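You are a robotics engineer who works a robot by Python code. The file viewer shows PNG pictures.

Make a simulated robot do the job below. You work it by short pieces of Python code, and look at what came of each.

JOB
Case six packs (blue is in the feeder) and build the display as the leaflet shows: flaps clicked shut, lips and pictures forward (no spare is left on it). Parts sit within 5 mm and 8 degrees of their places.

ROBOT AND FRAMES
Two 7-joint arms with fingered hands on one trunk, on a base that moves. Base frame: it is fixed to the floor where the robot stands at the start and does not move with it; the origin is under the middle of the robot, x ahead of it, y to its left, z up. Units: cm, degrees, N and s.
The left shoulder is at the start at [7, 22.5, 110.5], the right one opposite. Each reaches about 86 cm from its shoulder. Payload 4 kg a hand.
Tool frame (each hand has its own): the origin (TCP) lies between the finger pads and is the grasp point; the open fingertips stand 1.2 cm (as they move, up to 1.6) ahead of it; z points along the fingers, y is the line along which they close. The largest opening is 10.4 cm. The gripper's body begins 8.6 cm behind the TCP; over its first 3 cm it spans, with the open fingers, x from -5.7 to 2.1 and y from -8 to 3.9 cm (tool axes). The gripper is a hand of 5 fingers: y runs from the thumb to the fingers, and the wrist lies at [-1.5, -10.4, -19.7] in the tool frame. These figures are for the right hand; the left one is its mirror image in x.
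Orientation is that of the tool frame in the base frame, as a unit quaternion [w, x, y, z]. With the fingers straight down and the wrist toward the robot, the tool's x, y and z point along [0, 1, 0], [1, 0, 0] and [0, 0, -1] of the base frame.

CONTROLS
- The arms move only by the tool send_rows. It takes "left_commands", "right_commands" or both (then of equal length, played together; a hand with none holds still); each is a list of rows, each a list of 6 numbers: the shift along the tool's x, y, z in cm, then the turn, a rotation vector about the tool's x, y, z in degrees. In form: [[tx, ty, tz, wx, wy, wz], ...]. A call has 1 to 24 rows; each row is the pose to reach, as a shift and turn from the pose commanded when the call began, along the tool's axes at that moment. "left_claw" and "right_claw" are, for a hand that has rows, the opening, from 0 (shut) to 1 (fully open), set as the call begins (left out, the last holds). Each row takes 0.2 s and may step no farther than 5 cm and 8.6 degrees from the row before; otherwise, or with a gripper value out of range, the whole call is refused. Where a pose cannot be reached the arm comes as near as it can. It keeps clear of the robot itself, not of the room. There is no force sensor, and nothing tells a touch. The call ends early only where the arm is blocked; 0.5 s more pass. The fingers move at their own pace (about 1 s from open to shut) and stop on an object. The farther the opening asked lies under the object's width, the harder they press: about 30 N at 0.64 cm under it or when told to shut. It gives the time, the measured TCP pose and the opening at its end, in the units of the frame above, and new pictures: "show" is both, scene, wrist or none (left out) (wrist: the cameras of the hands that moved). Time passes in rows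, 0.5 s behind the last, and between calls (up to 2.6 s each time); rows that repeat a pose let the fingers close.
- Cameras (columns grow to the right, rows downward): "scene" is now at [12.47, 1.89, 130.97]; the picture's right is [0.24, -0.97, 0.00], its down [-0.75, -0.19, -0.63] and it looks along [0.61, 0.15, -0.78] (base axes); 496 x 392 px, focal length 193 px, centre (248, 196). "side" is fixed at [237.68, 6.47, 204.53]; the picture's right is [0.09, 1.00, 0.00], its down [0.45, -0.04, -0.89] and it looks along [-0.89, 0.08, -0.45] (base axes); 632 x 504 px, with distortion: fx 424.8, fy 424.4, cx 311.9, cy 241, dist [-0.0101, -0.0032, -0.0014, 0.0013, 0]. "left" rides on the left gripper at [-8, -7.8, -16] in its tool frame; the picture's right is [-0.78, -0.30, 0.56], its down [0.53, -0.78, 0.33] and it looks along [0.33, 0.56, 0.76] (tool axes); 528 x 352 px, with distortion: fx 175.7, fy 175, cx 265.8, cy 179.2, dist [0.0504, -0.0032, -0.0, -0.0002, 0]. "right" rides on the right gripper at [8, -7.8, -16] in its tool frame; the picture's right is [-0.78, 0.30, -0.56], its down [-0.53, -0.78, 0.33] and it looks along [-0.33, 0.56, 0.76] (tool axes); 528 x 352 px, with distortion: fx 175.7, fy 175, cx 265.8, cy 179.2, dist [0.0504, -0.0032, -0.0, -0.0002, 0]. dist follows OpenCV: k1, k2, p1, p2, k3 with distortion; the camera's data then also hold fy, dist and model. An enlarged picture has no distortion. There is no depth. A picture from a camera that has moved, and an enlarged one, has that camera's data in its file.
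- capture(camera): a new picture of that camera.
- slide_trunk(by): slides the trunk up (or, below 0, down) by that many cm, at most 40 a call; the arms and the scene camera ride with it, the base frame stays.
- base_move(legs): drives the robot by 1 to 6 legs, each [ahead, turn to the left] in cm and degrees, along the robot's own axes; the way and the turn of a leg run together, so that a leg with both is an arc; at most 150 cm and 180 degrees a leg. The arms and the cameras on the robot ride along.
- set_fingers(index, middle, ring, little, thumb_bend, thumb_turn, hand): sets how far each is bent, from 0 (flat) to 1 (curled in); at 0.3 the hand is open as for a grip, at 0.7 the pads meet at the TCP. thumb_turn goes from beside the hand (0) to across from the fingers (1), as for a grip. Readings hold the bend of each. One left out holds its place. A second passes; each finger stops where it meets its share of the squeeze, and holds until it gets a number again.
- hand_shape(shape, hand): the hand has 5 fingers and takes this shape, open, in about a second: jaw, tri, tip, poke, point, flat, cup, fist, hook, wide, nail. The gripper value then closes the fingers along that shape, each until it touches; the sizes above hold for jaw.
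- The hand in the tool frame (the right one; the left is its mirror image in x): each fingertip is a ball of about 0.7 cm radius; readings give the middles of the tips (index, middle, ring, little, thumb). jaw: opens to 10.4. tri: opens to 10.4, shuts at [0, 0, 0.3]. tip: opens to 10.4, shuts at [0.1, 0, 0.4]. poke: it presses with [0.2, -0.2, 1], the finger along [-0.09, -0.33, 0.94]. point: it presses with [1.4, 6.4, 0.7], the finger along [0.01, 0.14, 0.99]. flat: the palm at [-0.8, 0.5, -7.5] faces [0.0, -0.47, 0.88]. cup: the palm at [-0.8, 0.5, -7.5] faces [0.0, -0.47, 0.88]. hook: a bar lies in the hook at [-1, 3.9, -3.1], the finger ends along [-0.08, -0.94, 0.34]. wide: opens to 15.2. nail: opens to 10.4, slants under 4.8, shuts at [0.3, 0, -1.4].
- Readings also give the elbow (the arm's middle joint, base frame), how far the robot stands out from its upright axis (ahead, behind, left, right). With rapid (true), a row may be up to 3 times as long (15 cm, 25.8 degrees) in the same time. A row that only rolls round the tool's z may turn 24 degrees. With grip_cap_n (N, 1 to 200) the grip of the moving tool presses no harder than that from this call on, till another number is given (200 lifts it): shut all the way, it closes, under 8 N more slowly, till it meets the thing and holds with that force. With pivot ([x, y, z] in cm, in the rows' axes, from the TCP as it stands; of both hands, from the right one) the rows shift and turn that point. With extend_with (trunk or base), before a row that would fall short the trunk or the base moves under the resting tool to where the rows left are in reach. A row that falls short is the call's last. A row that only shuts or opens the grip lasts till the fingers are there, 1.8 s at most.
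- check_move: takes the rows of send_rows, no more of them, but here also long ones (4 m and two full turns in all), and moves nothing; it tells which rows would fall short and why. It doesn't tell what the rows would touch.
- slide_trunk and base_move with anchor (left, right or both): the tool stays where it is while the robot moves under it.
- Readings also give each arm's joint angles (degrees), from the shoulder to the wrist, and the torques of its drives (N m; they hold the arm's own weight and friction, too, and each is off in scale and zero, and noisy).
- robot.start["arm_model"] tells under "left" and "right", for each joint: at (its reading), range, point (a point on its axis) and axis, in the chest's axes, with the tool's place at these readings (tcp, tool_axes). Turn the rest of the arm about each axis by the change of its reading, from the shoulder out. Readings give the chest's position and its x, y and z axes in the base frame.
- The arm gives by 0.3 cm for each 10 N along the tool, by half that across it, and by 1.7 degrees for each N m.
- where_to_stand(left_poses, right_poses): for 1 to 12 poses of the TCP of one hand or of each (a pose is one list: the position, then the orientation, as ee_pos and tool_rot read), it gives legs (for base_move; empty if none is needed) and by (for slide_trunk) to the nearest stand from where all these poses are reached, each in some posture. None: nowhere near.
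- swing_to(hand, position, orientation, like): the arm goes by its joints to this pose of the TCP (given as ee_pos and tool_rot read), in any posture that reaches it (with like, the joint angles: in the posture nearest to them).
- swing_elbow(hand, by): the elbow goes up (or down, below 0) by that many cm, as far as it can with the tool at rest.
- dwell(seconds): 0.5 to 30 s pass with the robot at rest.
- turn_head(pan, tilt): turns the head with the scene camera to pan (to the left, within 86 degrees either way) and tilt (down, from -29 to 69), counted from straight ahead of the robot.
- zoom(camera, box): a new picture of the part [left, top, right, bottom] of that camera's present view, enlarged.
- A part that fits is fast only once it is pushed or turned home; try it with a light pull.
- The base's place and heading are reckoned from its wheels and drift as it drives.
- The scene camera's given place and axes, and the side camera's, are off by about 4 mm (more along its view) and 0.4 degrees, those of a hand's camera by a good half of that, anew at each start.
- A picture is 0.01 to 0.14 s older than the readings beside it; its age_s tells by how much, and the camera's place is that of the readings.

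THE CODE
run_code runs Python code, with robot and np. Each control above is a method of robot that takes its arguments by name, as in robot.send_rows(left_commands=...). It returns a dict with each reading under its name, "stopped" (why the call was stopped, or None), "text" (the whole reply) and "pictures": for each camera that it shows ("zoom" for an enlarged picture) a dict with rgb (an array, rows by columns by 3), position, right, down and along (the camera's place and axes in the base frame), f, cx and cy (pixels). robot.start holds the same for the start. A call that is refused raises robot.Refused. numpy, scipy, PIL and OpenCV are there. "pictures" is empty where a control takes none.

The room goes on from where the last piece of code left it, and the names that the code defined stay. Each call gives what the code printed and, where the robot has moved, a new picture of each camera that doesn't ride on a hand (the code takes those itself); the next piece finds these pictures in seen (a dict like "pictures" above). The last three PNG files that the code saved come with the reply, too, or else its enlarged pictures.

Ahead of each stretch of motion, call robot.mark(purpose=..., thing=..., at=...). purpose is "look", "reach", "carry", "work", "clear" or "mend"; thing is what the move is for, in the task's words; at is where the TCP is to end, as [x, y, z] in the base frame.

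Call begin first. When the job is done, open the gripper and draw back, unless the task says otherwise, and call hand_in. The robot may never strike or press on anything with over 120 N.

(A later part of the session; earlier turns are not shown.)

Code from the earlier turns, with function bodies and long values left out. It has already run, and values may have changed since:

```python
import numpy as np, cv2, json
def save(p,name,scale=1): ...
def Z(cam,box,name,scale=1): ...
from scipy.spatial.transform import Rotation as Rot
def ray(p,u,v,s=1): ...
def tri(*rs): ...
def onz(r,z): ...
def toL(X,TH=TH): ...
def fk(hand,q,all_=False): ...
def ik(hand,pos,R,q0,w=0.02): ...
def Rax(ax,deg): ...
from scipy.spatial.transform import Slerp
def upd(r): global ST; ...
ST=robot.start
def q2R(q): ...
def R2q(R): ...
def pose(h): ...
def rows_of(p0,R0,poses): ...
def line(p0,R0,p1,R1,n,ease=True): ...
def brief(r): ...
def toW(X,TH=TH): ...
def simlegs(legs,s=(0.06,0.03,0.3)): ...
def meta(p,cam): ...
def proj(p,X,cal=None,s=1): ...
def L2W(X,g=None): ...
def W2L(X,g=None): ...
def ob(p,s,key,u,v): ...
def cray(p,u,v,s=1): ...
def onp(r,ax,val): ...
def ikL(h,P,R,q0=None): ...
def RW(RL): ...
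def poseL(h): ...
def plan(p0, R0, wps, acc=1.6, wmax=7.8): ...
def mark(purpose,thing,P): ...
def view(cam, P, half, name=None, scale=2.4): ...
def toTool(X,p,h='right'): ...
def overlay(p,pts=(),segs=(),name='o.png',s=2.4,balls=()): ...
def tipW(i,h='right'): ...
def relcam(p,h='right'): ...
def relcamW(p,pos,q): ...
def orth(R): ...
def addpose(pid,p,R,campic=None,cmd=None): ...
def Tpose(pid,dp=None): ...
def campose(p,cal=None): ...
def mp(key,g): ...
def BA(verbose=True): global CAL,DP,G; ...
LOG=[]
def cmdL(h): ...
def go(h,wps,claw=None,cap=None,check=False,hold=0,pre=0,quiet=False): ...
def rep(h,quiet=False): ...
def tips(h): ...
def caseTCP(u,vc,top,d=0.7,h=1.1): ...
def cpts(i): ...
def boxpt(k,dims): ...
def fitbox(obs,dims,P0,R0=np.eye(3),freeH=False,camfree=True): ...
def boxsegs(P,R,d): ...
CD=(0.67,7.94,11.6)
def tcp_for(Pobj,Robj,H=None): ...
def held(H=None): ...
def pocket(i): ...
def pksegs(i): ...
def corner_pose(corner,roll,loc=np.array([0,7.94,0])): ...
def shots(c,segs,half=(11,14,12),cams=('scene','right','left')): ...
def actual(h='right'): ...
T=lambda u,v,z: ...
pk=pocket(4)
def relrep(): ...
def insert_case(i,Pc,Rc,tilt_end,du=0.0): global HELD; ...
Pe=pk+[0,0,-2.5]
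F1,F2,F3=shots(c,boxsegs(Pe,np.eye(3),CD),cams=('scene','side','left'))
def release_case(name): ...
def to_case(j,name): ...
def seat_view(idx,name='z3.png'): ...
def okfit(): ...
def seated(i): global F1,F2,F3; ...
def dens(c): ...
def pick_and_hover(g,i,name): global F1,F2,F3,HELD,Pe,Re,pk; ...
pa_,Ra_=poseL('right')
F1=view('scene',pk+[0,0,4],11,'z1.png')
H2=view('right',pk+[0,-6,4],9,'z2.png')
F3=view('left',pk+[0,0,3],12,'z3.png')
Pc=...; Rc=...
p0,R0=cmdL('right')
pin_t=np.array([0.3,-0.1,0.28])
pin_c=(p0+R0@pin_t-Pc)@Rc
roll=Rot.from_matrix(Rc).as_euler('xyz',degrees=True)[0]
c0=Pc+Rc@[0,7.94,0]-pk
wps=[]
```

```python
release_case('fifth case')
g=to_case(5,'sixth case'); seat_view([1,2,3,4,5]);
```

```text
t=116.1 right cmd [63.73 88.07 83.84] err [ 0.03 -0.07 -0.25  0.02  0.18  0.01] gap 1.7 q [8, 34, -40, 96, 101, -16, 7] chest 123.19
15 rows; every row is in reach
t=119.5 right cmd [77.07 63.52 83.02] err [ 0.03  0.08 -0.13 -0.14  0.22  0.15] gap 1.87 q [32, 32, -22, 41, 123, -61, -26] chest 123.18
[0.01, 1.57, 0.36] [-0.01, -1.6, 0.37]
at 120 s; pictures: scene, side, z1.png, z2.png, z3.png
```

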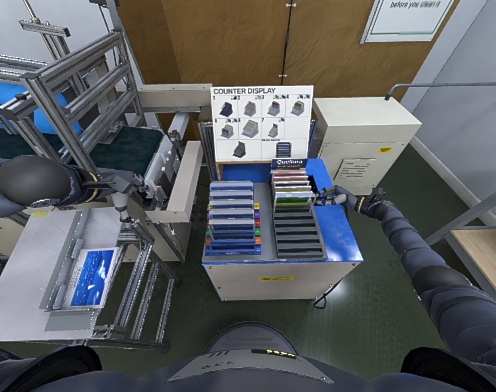

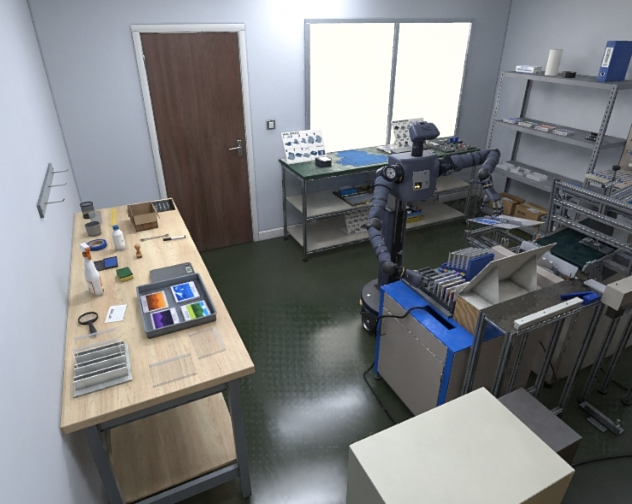

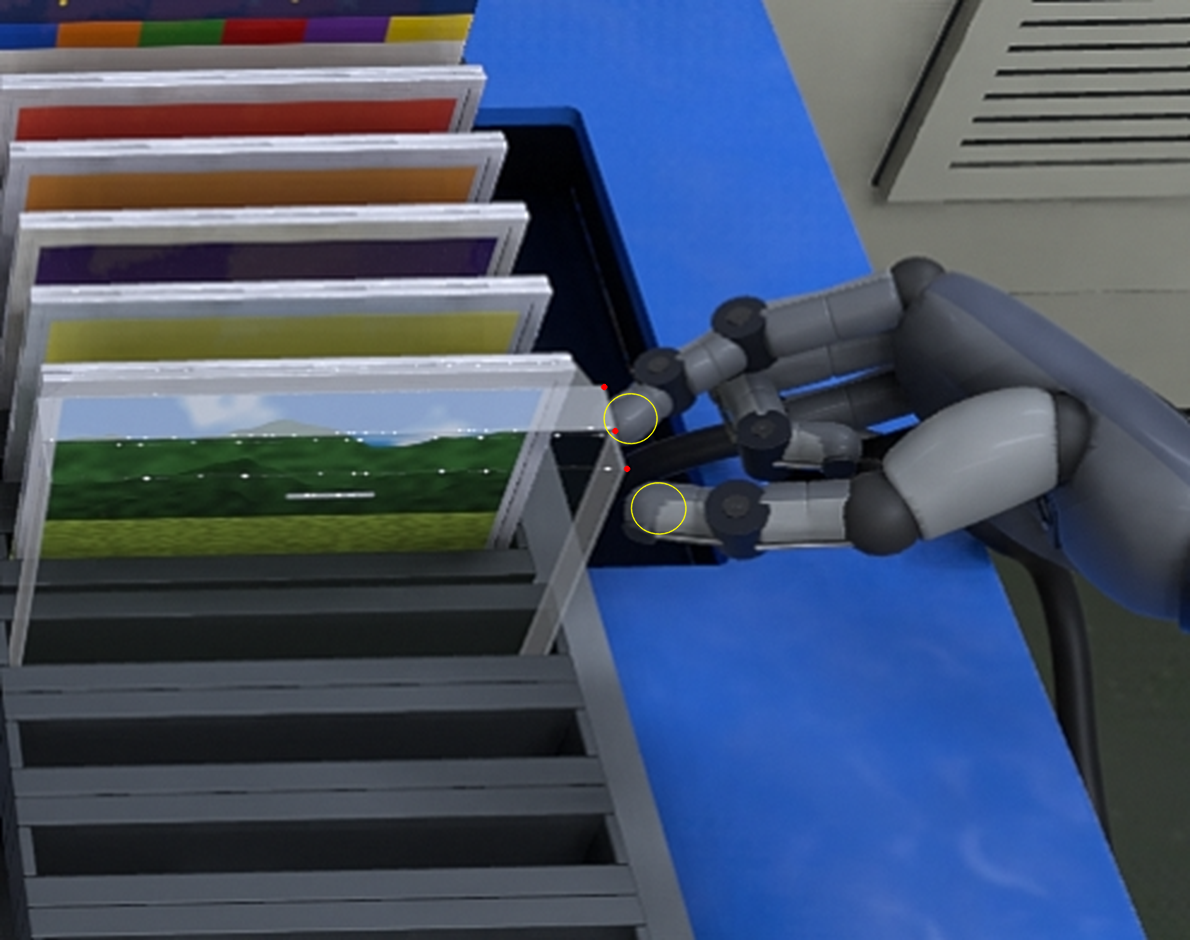

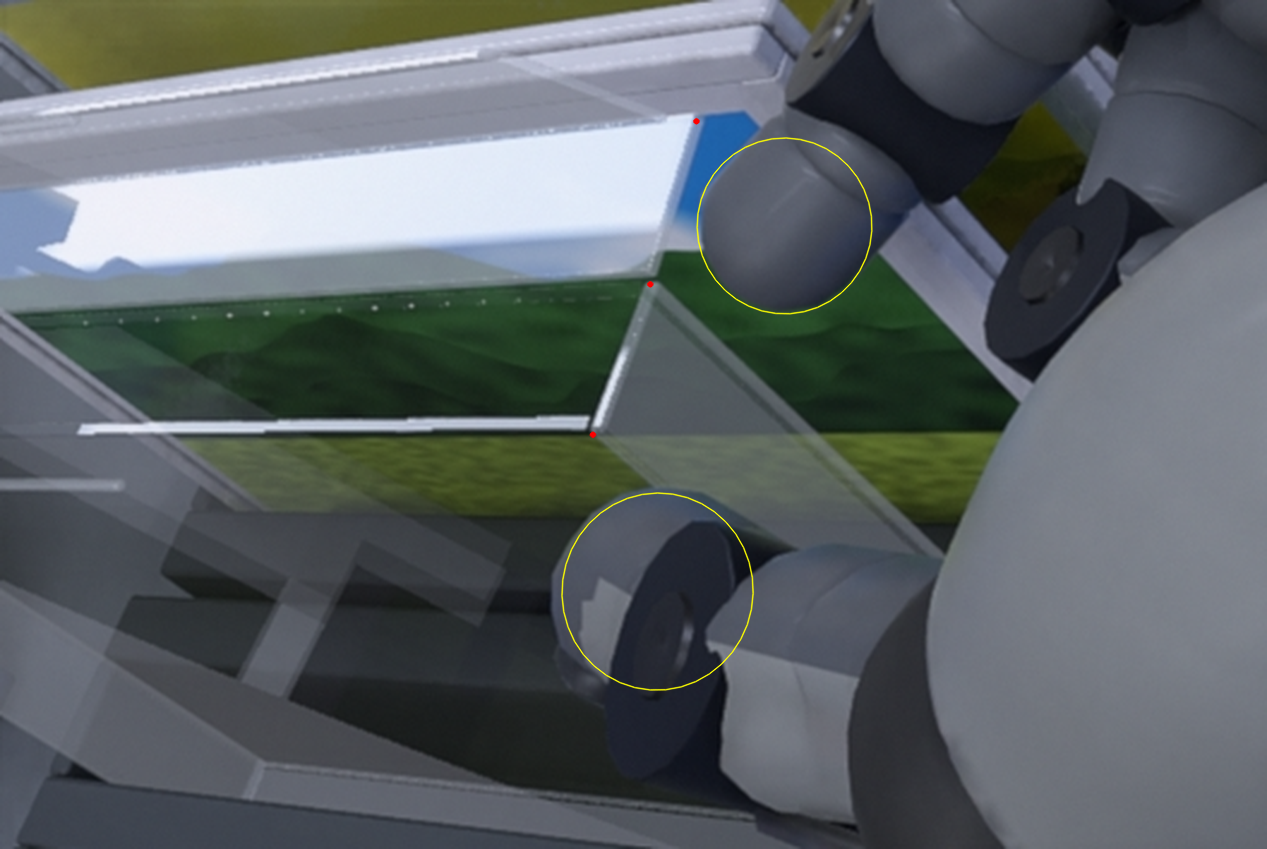

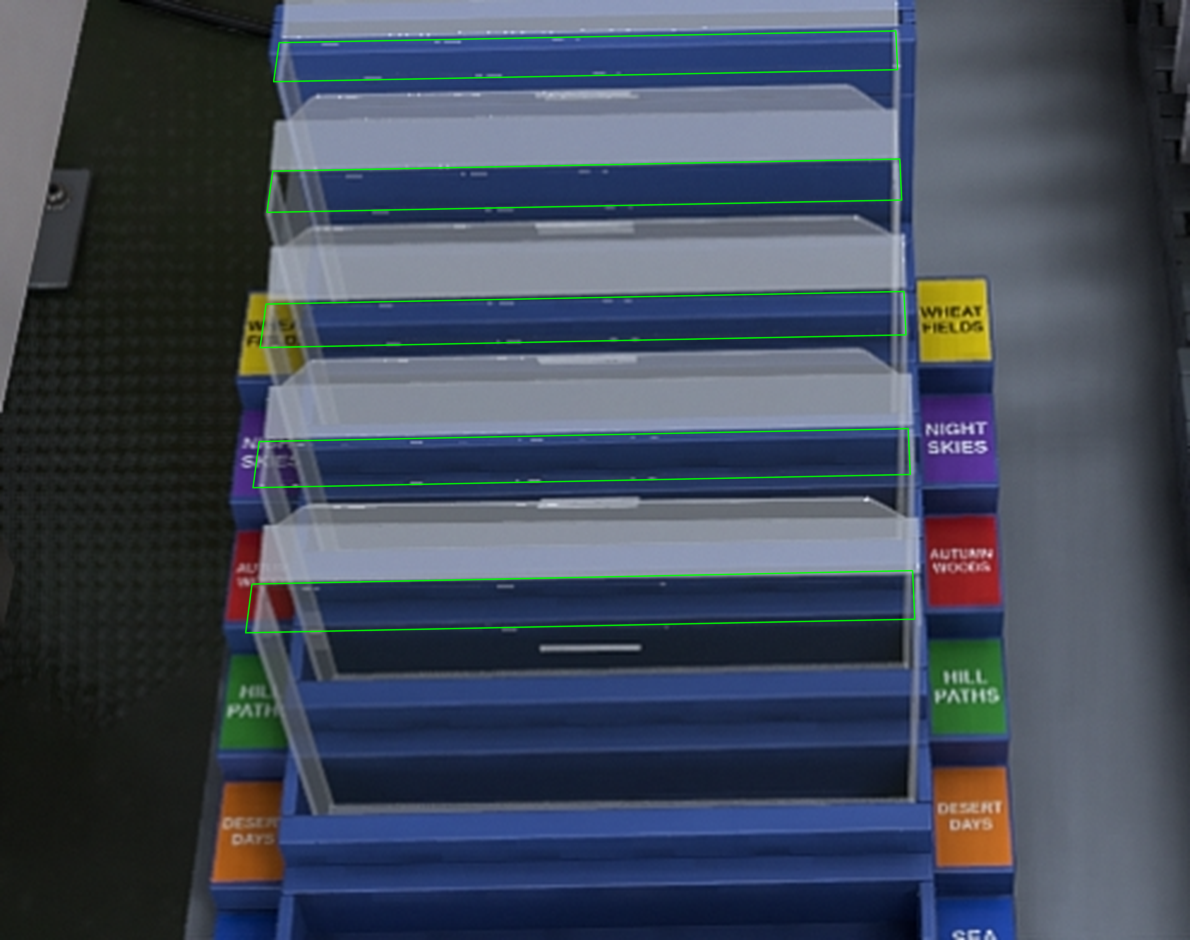

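```python
pick_and_hover(g+[0.03,0.05,0.03],0,'sixth case')
```

```text
t=122.2 right cmd [77.1  65.08 82.5 ] err [ 0.25 -0.13 -0.08 -0.12  0.32  0.02] gap 0.95 q [31, 31, -23, 43, 122, -59, -25] chest 123.18
[0.06, 1.13, 0.35] [0.0, -1.08, 0.24]
[60.7  90.82 88.72] [ 0.02  0.96 -0.28]
20 rows; every row is in reach
t=126.8 right cmd [60.7  90.82 88.72] err [ 0.12 -0.06  0.   -0.06  0.4   0.14] gap 0.84 q [31, 47, -77, 108, 118, 11, 8] chest 123.21
[0.14, 1.19, 0.41] [0.12, -1.09, 0.31]
at 127 s; pictures: scene, side, z1.png, z2.png, z3.png
```

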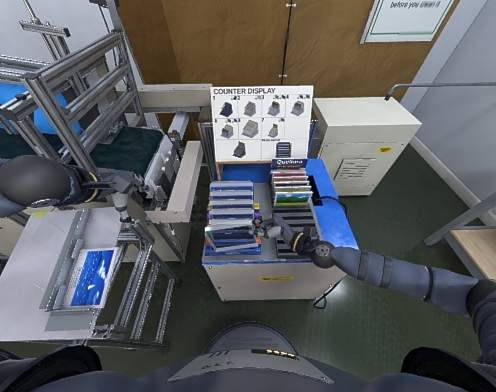

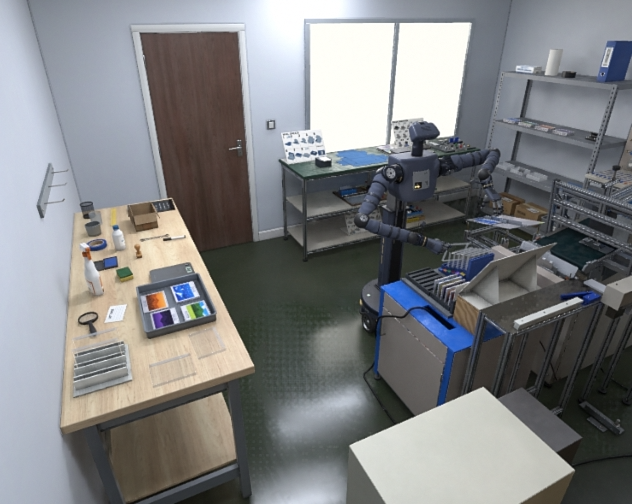

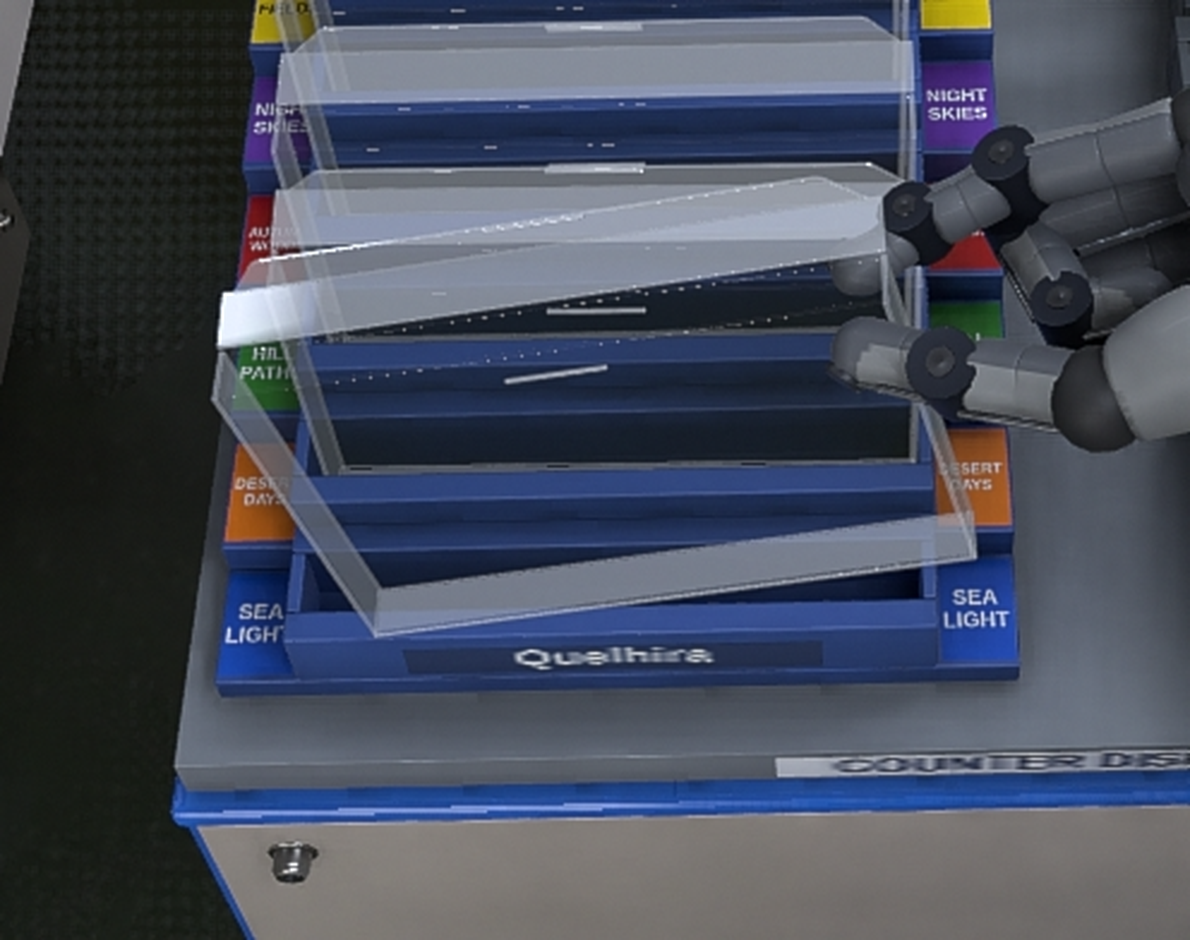

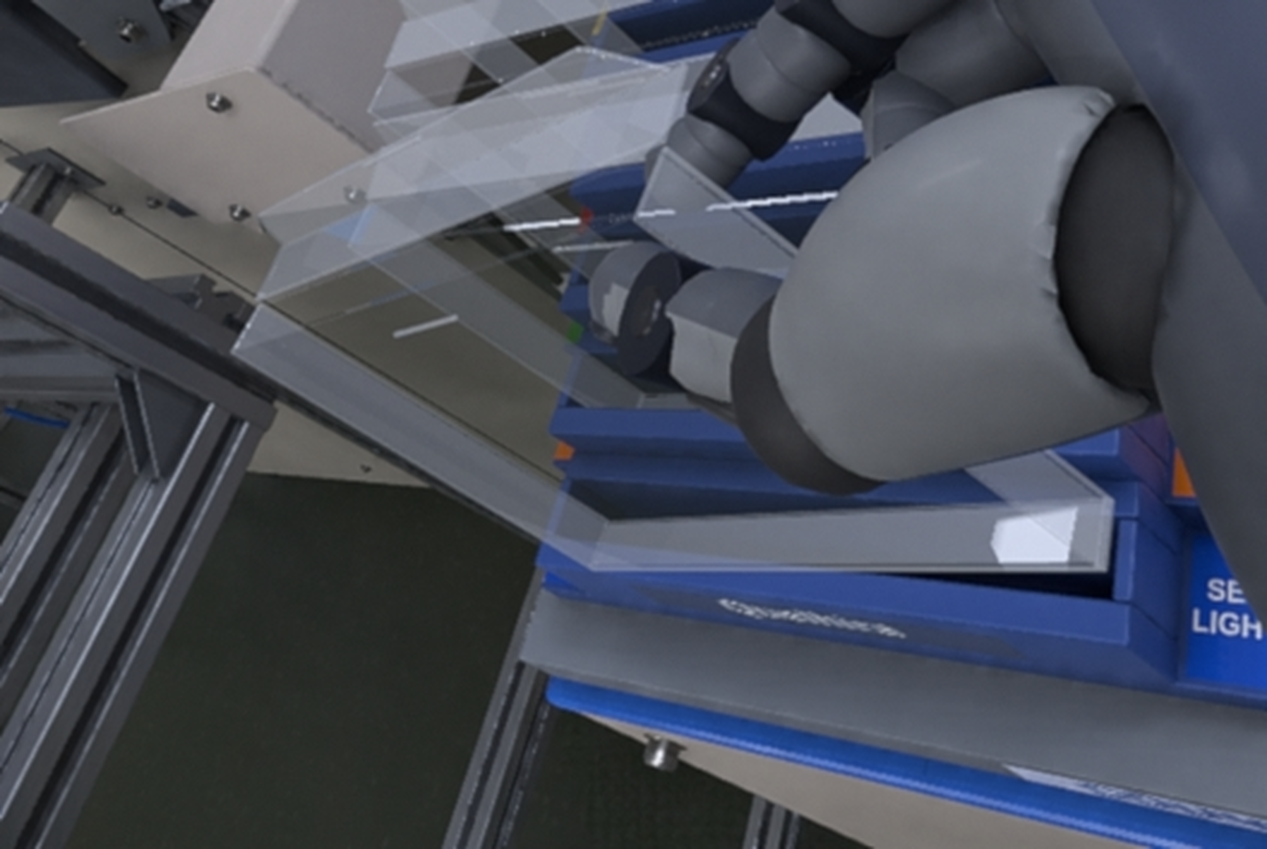

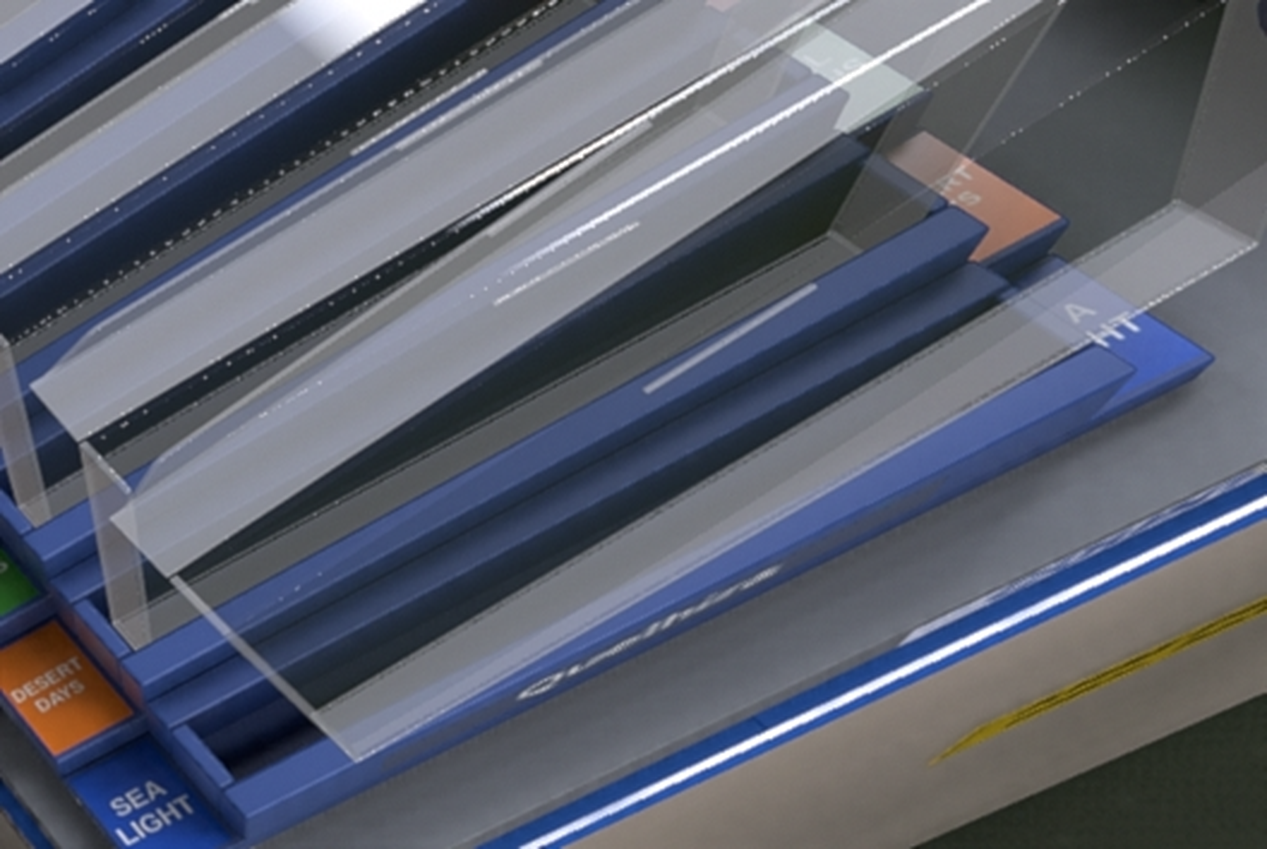

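```python
Pc,Rc=fitbox([(F1,2.4,{'tBL':(218,349),'tFL':(212,399),'bFL':(375,637),'bBL':(378,590),'bFR':(977,558),'bBR':(973,511),'tBR':(886,252)}),
 (F2,2.4,{'tFL':(233,352),'tBL':(259,302),'bFR':(1108,572),'bBR':(1114,500),'tFR':(638,226),'tBR':(666,146),'bFL':(590,569),'bBL':(607,520)}),
 (F3,2.4,{'bFL':(356,762),'bBL':(313,711),'bFR':(1257,245),'bBR':(1178,199),'tBL':(168,577)})],CD,Pe)
relrep(); print('tips in case frame',(tips('right')[[0,4]]-Pc)@Rc); print(W2L(ST['right_elbow']))
```

```text
bottom [59.84 96.19 76.89] rot [-11.24   4.41   0.88] H 11.6 sd [  0.02   0.01   0.04   0.09   0.14   0.09 100.  ] res [0, 2, -1, 1, -2, 2, -1, 2, -1, 2, -1, 2, 0, 2, -1, -1, 1, 0, -2, 1, -1, 1, 0, -3, 1, 0, 1, 1, 1, 1, 1, -4, -1, -2, 1, -5, -2, -4, 0, -7]
euler [-11.23   4.47   0.45] corners rel pocket [-0.99  6.18  0.04] [-0.63 -9.39  3.13] top [ 0.06  0.66 12.93]
tips in case frame [[ 1.1  -7.21 10.76]
 [-1.18 -7.22 10.6 ]]
[ 34.98  46.24 102.98]
at 127 s; pictures: none, as the robot has not moved
```

```python
p0,R0=cmdL('right'); HELD=((Pc-p0)@R0,R0.T@Rc)
Pt,Rt=tcp_for(*corner_pose(pk+[-0.05,7.95,0.9],-3.5)); print(Pt,Rt[:,2])
Rm=Slerp([0,1],Rot.from_matrix([R0,Rt]))(0.25).as_matrix()
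wps=[(p0+[0,0.1,0.5],Rm,0.5,0.3),(Pt,Rt,0.6)]
if go('right',wps,check=True): go('right',wps,hold=3)
print(ST['right_fingertips'][0],ST['right_fingertips'][4])
Pe,Re=held(); c=Pe+[0,0,4]
F1,F2,F3=shots(c,[],half=(11,14,12),cams=('scene','right','left'))
```

```text
[60.5  90.89 87.71] [ 0.05  0.99 -0.14]
6 rows; every row is in reach
t=128.7 right cmd [60.5  90.89 87.71] err [ 0.24 -0.01 -0.15 -0.38  0.48 -0.17] gap 0.85 q [-4, 25, -30, 101, 108, -20, -8] chest 123.2
[0.14, 1.19, 0.41] [0.11, -1.03, 0.27]
at 129 s; pictures: scene, side, z1.png, z2.png, z3.png
```

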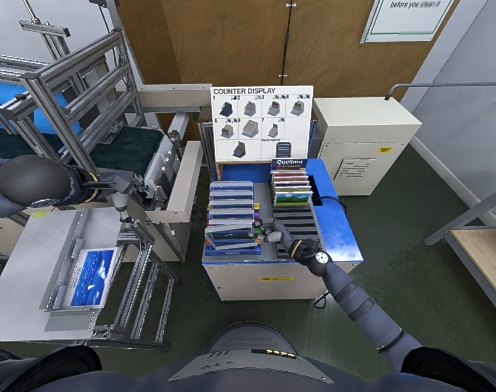

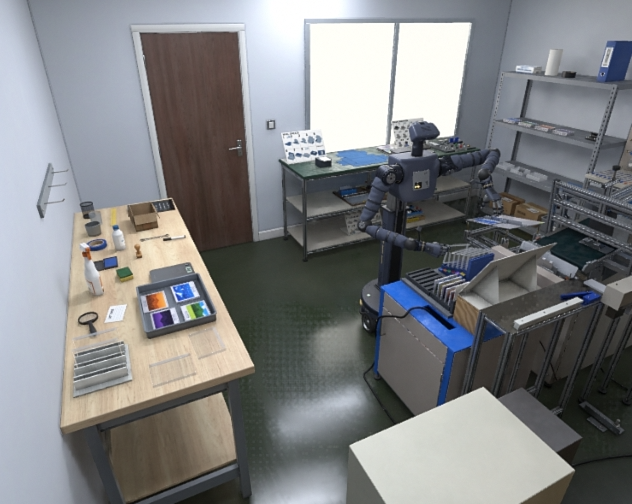

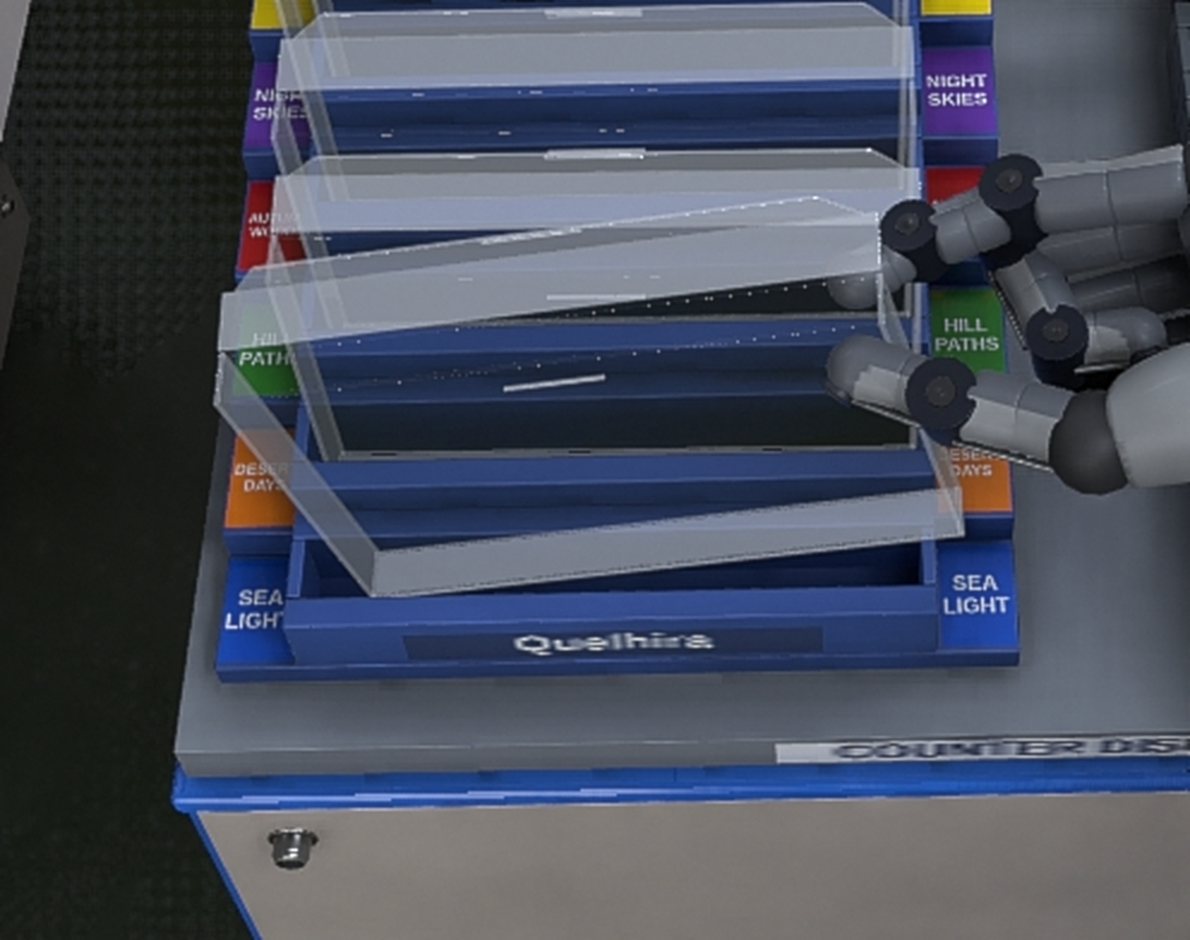

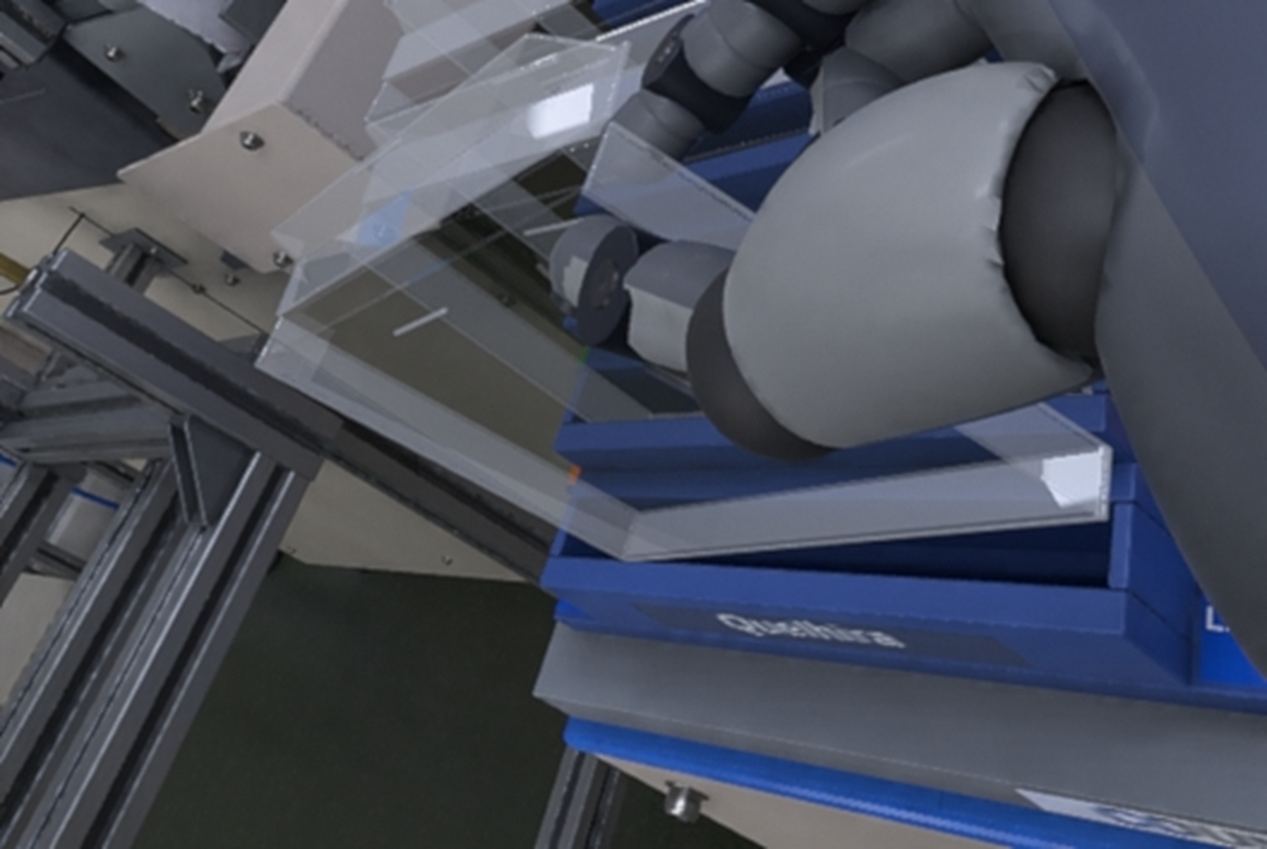

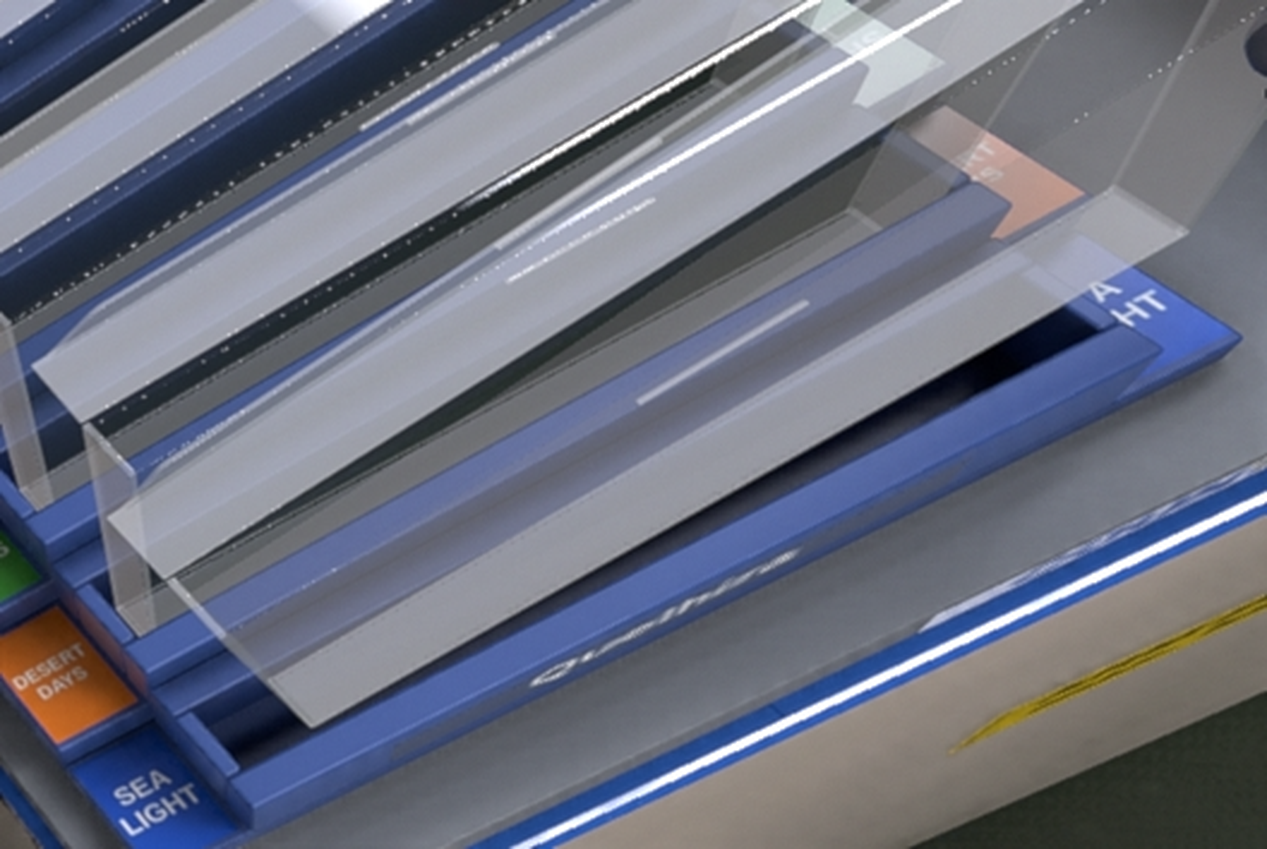

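```python
Pc,Rc=fitbox([(F1,2.4,{'tBL':(219,353),'tFL':(213,402),'bFL':(370,598),'bBL':(374,551),'bFR':(965,535),'bBR':(961,487),'tBR':(881,270)}),
 (F2,2.4,{'tFL':(256,367),'tBL':(278,317),'bFR':(1108,520),'bBR':(1112,446),'tFR':(581,195),'tBR':(612,122),'bFL':(622,561),'bBL':(638,512)}),
 (F3,2.4,{'bFL':(313,728),'bBL':(270,679),'bFR':(1188,233),'bBR':(1113,185),'tBL':(164,580)})],CD,Pe)
relrep(); print('tips in case frame',(tips('right')[[0,4]]-Pc)@Rc); print(W2L(ST['right_elbow']))
```

```text
bottom [60.8  96.47 75.85] rot [-10.57  -0.91   0.47] H 11.6 sd [  0.02   0.01   0.04   0.09   0.15   0.09 100.  ] res [-1, 1, -2, 3, 0, 3, 0, 2, -2, 2, -1, 2, 0, 2, -1, -1, 0, 0, -1, 2, -1, 2, 1, -1, 0, -1, 1, 1, 0, 1, 0, -4, -1, -4, 0, -5, -1, -4, 1, -7]
euler [-10.57  -0.86   0.55] corners rel pocket [ 0.1   6.48 -0.92] [ 0.2  -9.13  1.99] top [-0.04  0.8  11.94]
tips in case frame [[ 1.03 -7.32 10.85]
 [-1.19 -7.33 10.73]]
[22.62 56.49 92.81]
at 129 s; pictures: none, as the robot has not moved
```

```python
p0,R0=cmdL('right')
go('right',[(p0+[-0.05,1.2,-0.4],R0,0.4,0.3),(p0+[-0.05,1.2,-1.55],R0,0.4)])
c=pk+[0,0,4]
F1,F2,F3=shots(c,[],half=(11,14,12),cams=('scene','right','left'))
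```

```text
t=130.6 right cmd [60.45 92.09 86.16] err [ 0.07  0.04 -0.05 -0.38  0.48 -0.17] gap 0.85 q [-4, 21, -29, 98, 109, -21, -12] chest 123.2
at 131 s; pictures: scene, side, z1.png, z2.png, z3.png
```

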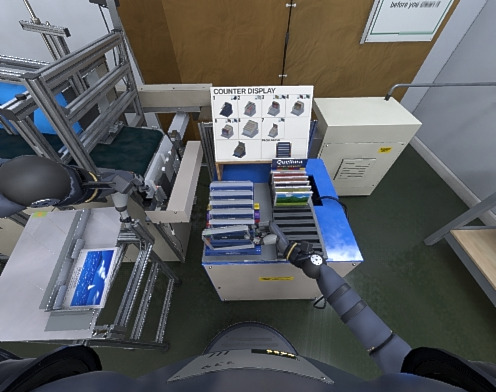

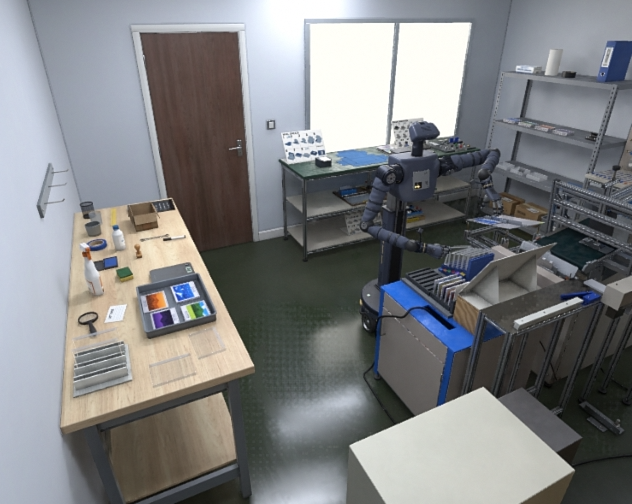

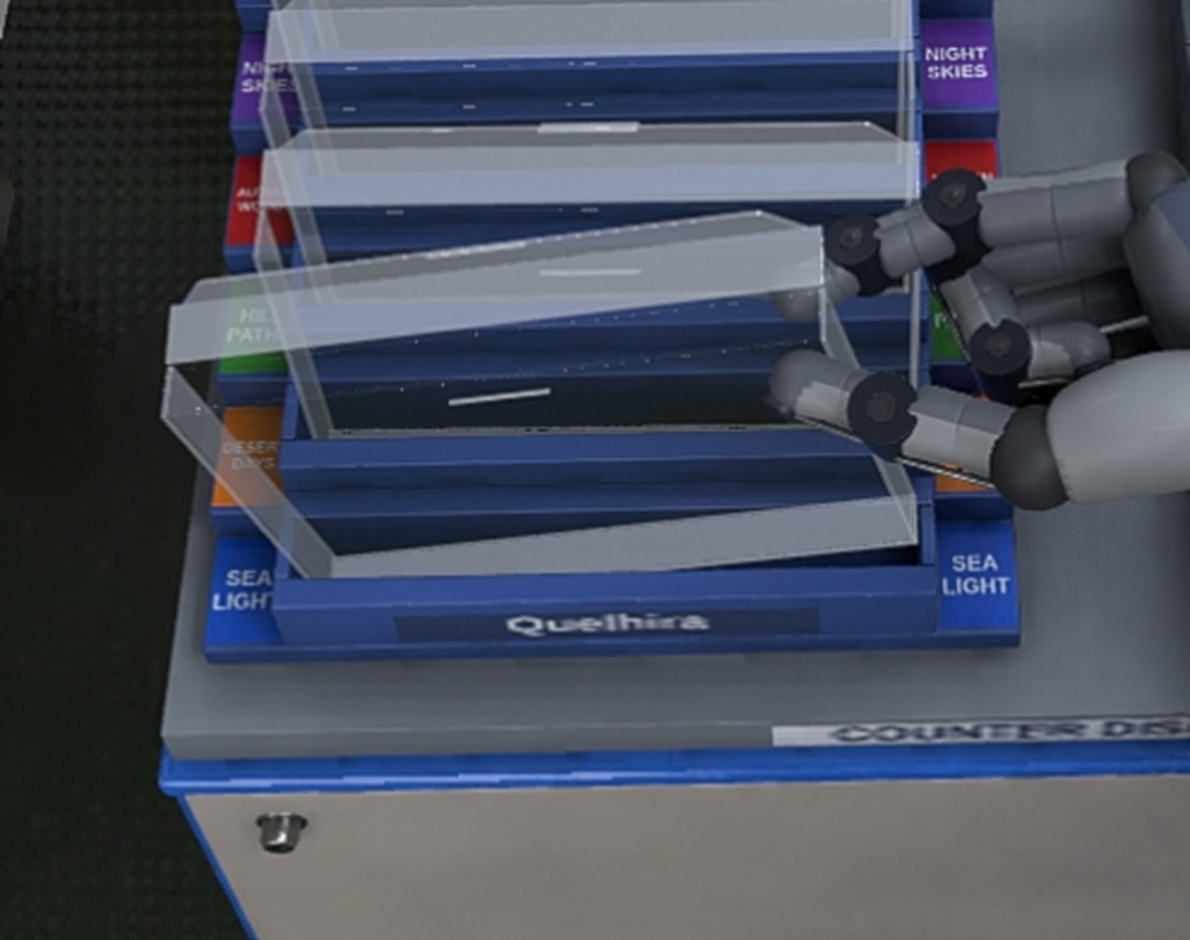

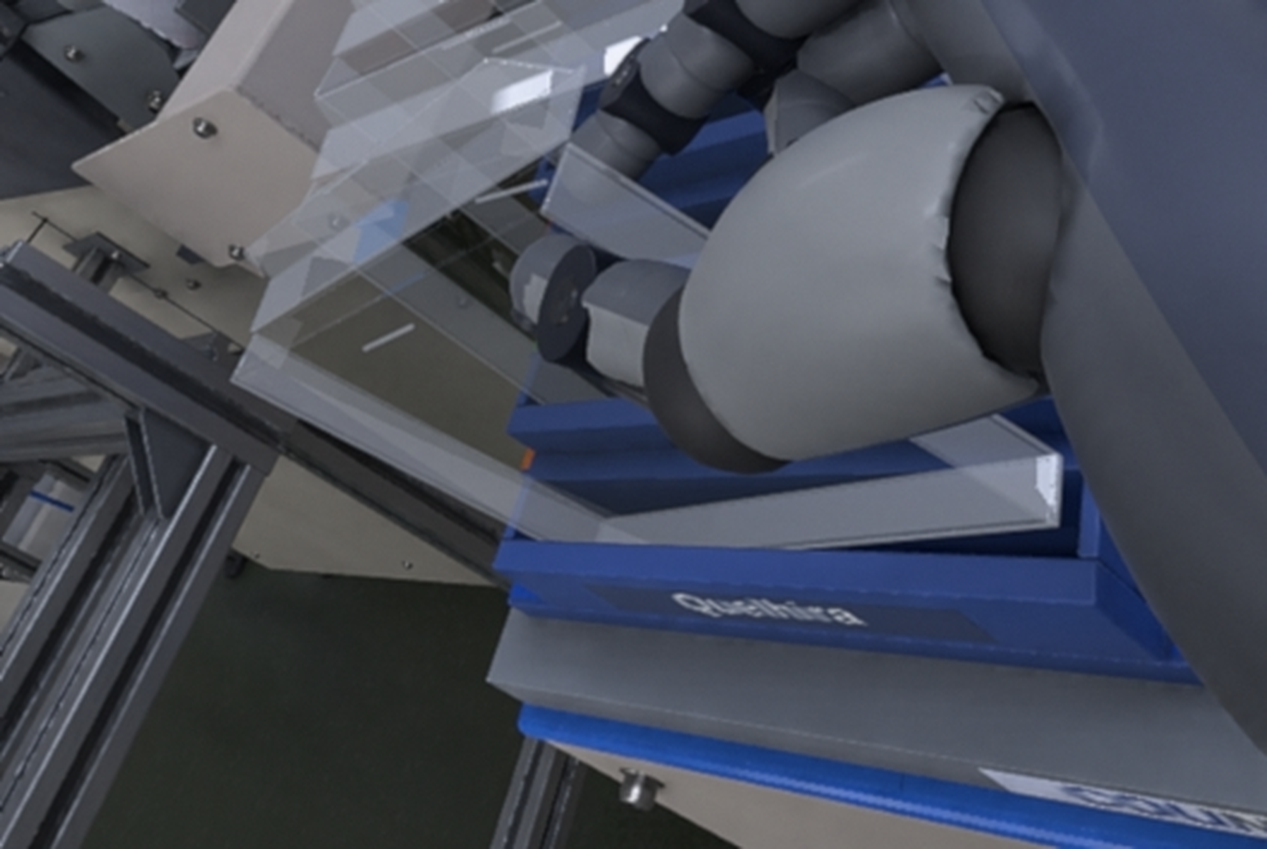

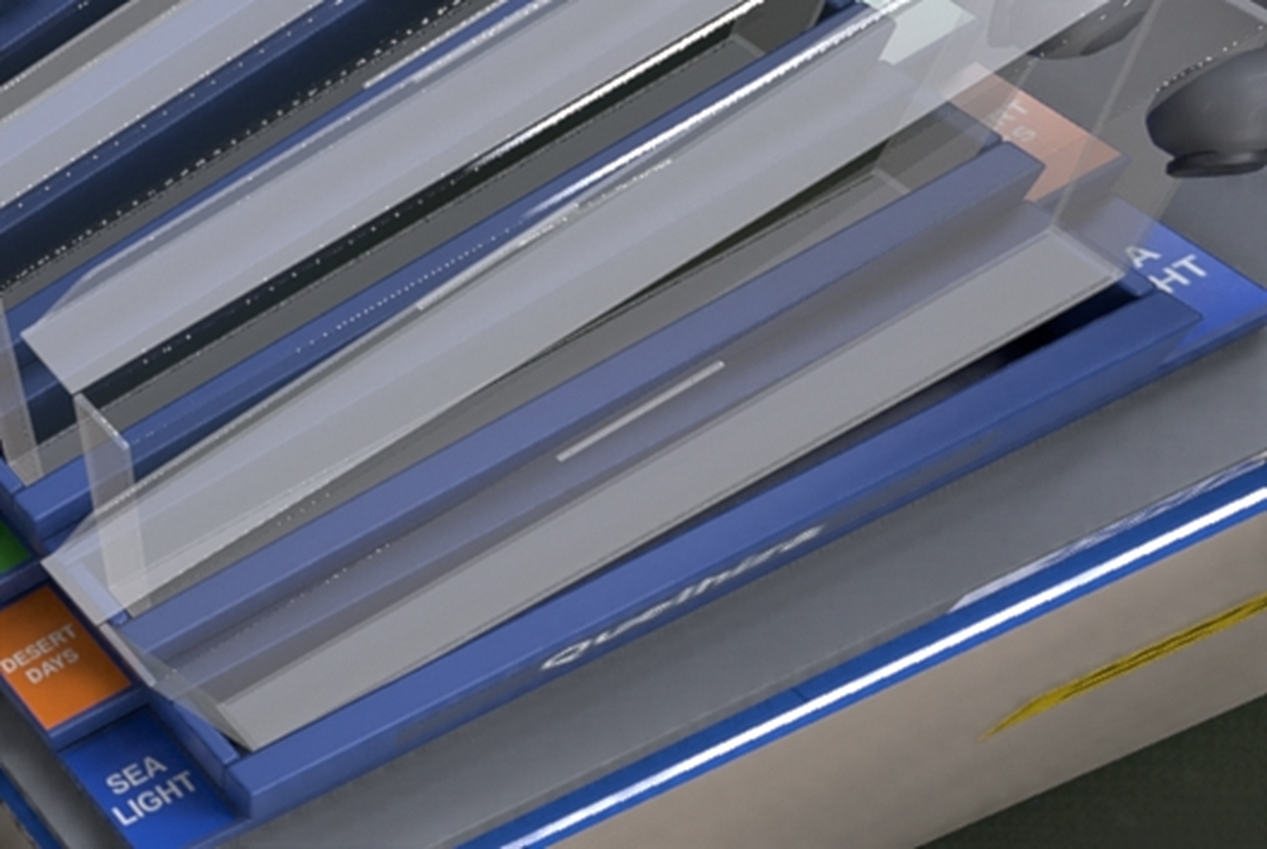

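```python
Pc,Rc=fitbox([(F1,2.4,{'tBL':(166,366),'tFL':(160,415),'bBL':(333,557),'bFR':(918,543),'bBR':(914,495),'tBR':(824,283)}),
 (F2,2.4,{'tFL':(231,381),'tBL':(252,333),'bFR':(1058,528),'bBR':(1062,454),'tFR':(540,213),'tBR':(568,143),'bBL':(611,518)}),
 (F3,2.4,{'bFR':(1125,273),'bBR':(1053,224),'tBL':(99,626),'bBL':(222,706)})],CD,Pe)
relrep()
print([onp(cray(F1,*uv,2.4),2,pk[2])-pk for uv in [(920,565),(918,503),(290,580)]])
print([onp(cray(F2,*uv,2.4),2,pk[2])-pk for uv in [(1078,559)]], [onp(cray(F3,*uv,2.4),2,pk[2])-pk for uv in [(1136,297)]])
```

```text
bottom [60.77 97.56 74.31] rot [-11.29  -1.23   0.18] H 11.6 sd [  0.02   0.02   0.04   0.11   0.18   0.12 100.  ] res [0, 1, -1, 3, -1, 2, -1, 2, 0, 1, -1, 3, 0, 0, 1, 0, -1, 0, -1, 1, 1, -1, 1, -1, -2, 2, 1, -4, 0, -4, 0, -7, -2, -4]
euler [-11.29  -1.2    0.3 ] corners rel pocket [ 0.11  7.55 -2.56] [ 0.13 -8.02  0.55] top [-0.13  2.04 10.37]
[array([-0.84, -8.13,  0.  ]), array([ 0.88, -8.14,  0.  ]), array([-0.88,  8.12,  0.  ])]
[array([-0.74, -8.11,  0.  ])] [array([-0.97, -7.99,  0.  ])]
at 131 s; pictures: none, as the robot has not moved
```

```python
p0,R0=cmdL('right'); pin_t=np.array([0.12,0.05,0.33]); pin_c=(p0+R0@pin_t-Pc)@Rc; print(pin_c)
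def piv(roll,vl,du=-0.03):
    Po,Ro=corner_pose(pk+[du,vl,-2.53],roll); return Po+Ro@pin_c-R0@pin_t
w1=piv(-9.3,7.72); w2=piv(-6.8,7.8); w3=piv(-3.4,7.9); w4=piv(0,7.95)
w1[0]=w2[0]=p0[0]-0.03
print(p0,w1,w2,w3,w4)
go('right',[(w1,R0,0.3),(w2,R0,0.4)])
if LOG[-1][2][2]<0.2 and ST['right_fingertips'][4][0]<0.35:
    go('right',[(w3,R0,0.5),(w4,R0,0.5)])
print(ST['right_fingertips'][4])
seated(0)
```

```text
[-0.04 -7.36 10.7 ]
[60.45 92.09 86.16] [60.42 91.8  85.74] [60.42 91.33 85.14] [60.52 90.71 84.3 ] [60.52 90.1  83.41]
t=131.7 right cmd [60.42 91.33 85.14] err [ 0.11 -0.16  0.01 -0.22  0.38 -0.21] gap 0.85 q [-6, 20, -26, 96, 111, -24, -16] chest 123.2
t=132.9 right cmd [60.52 90.1  83.41] err [ 0.07  0.02 -0.07 -0.22  0.38 -0.21] gap 0.89 q [-6, 18, -23, 93, 114, -28, -21] chest 123.2
[0.23, -1.23, 0.32]
at 133 s; pictures: scene, side, z1.png, z2.png, z3.png
```

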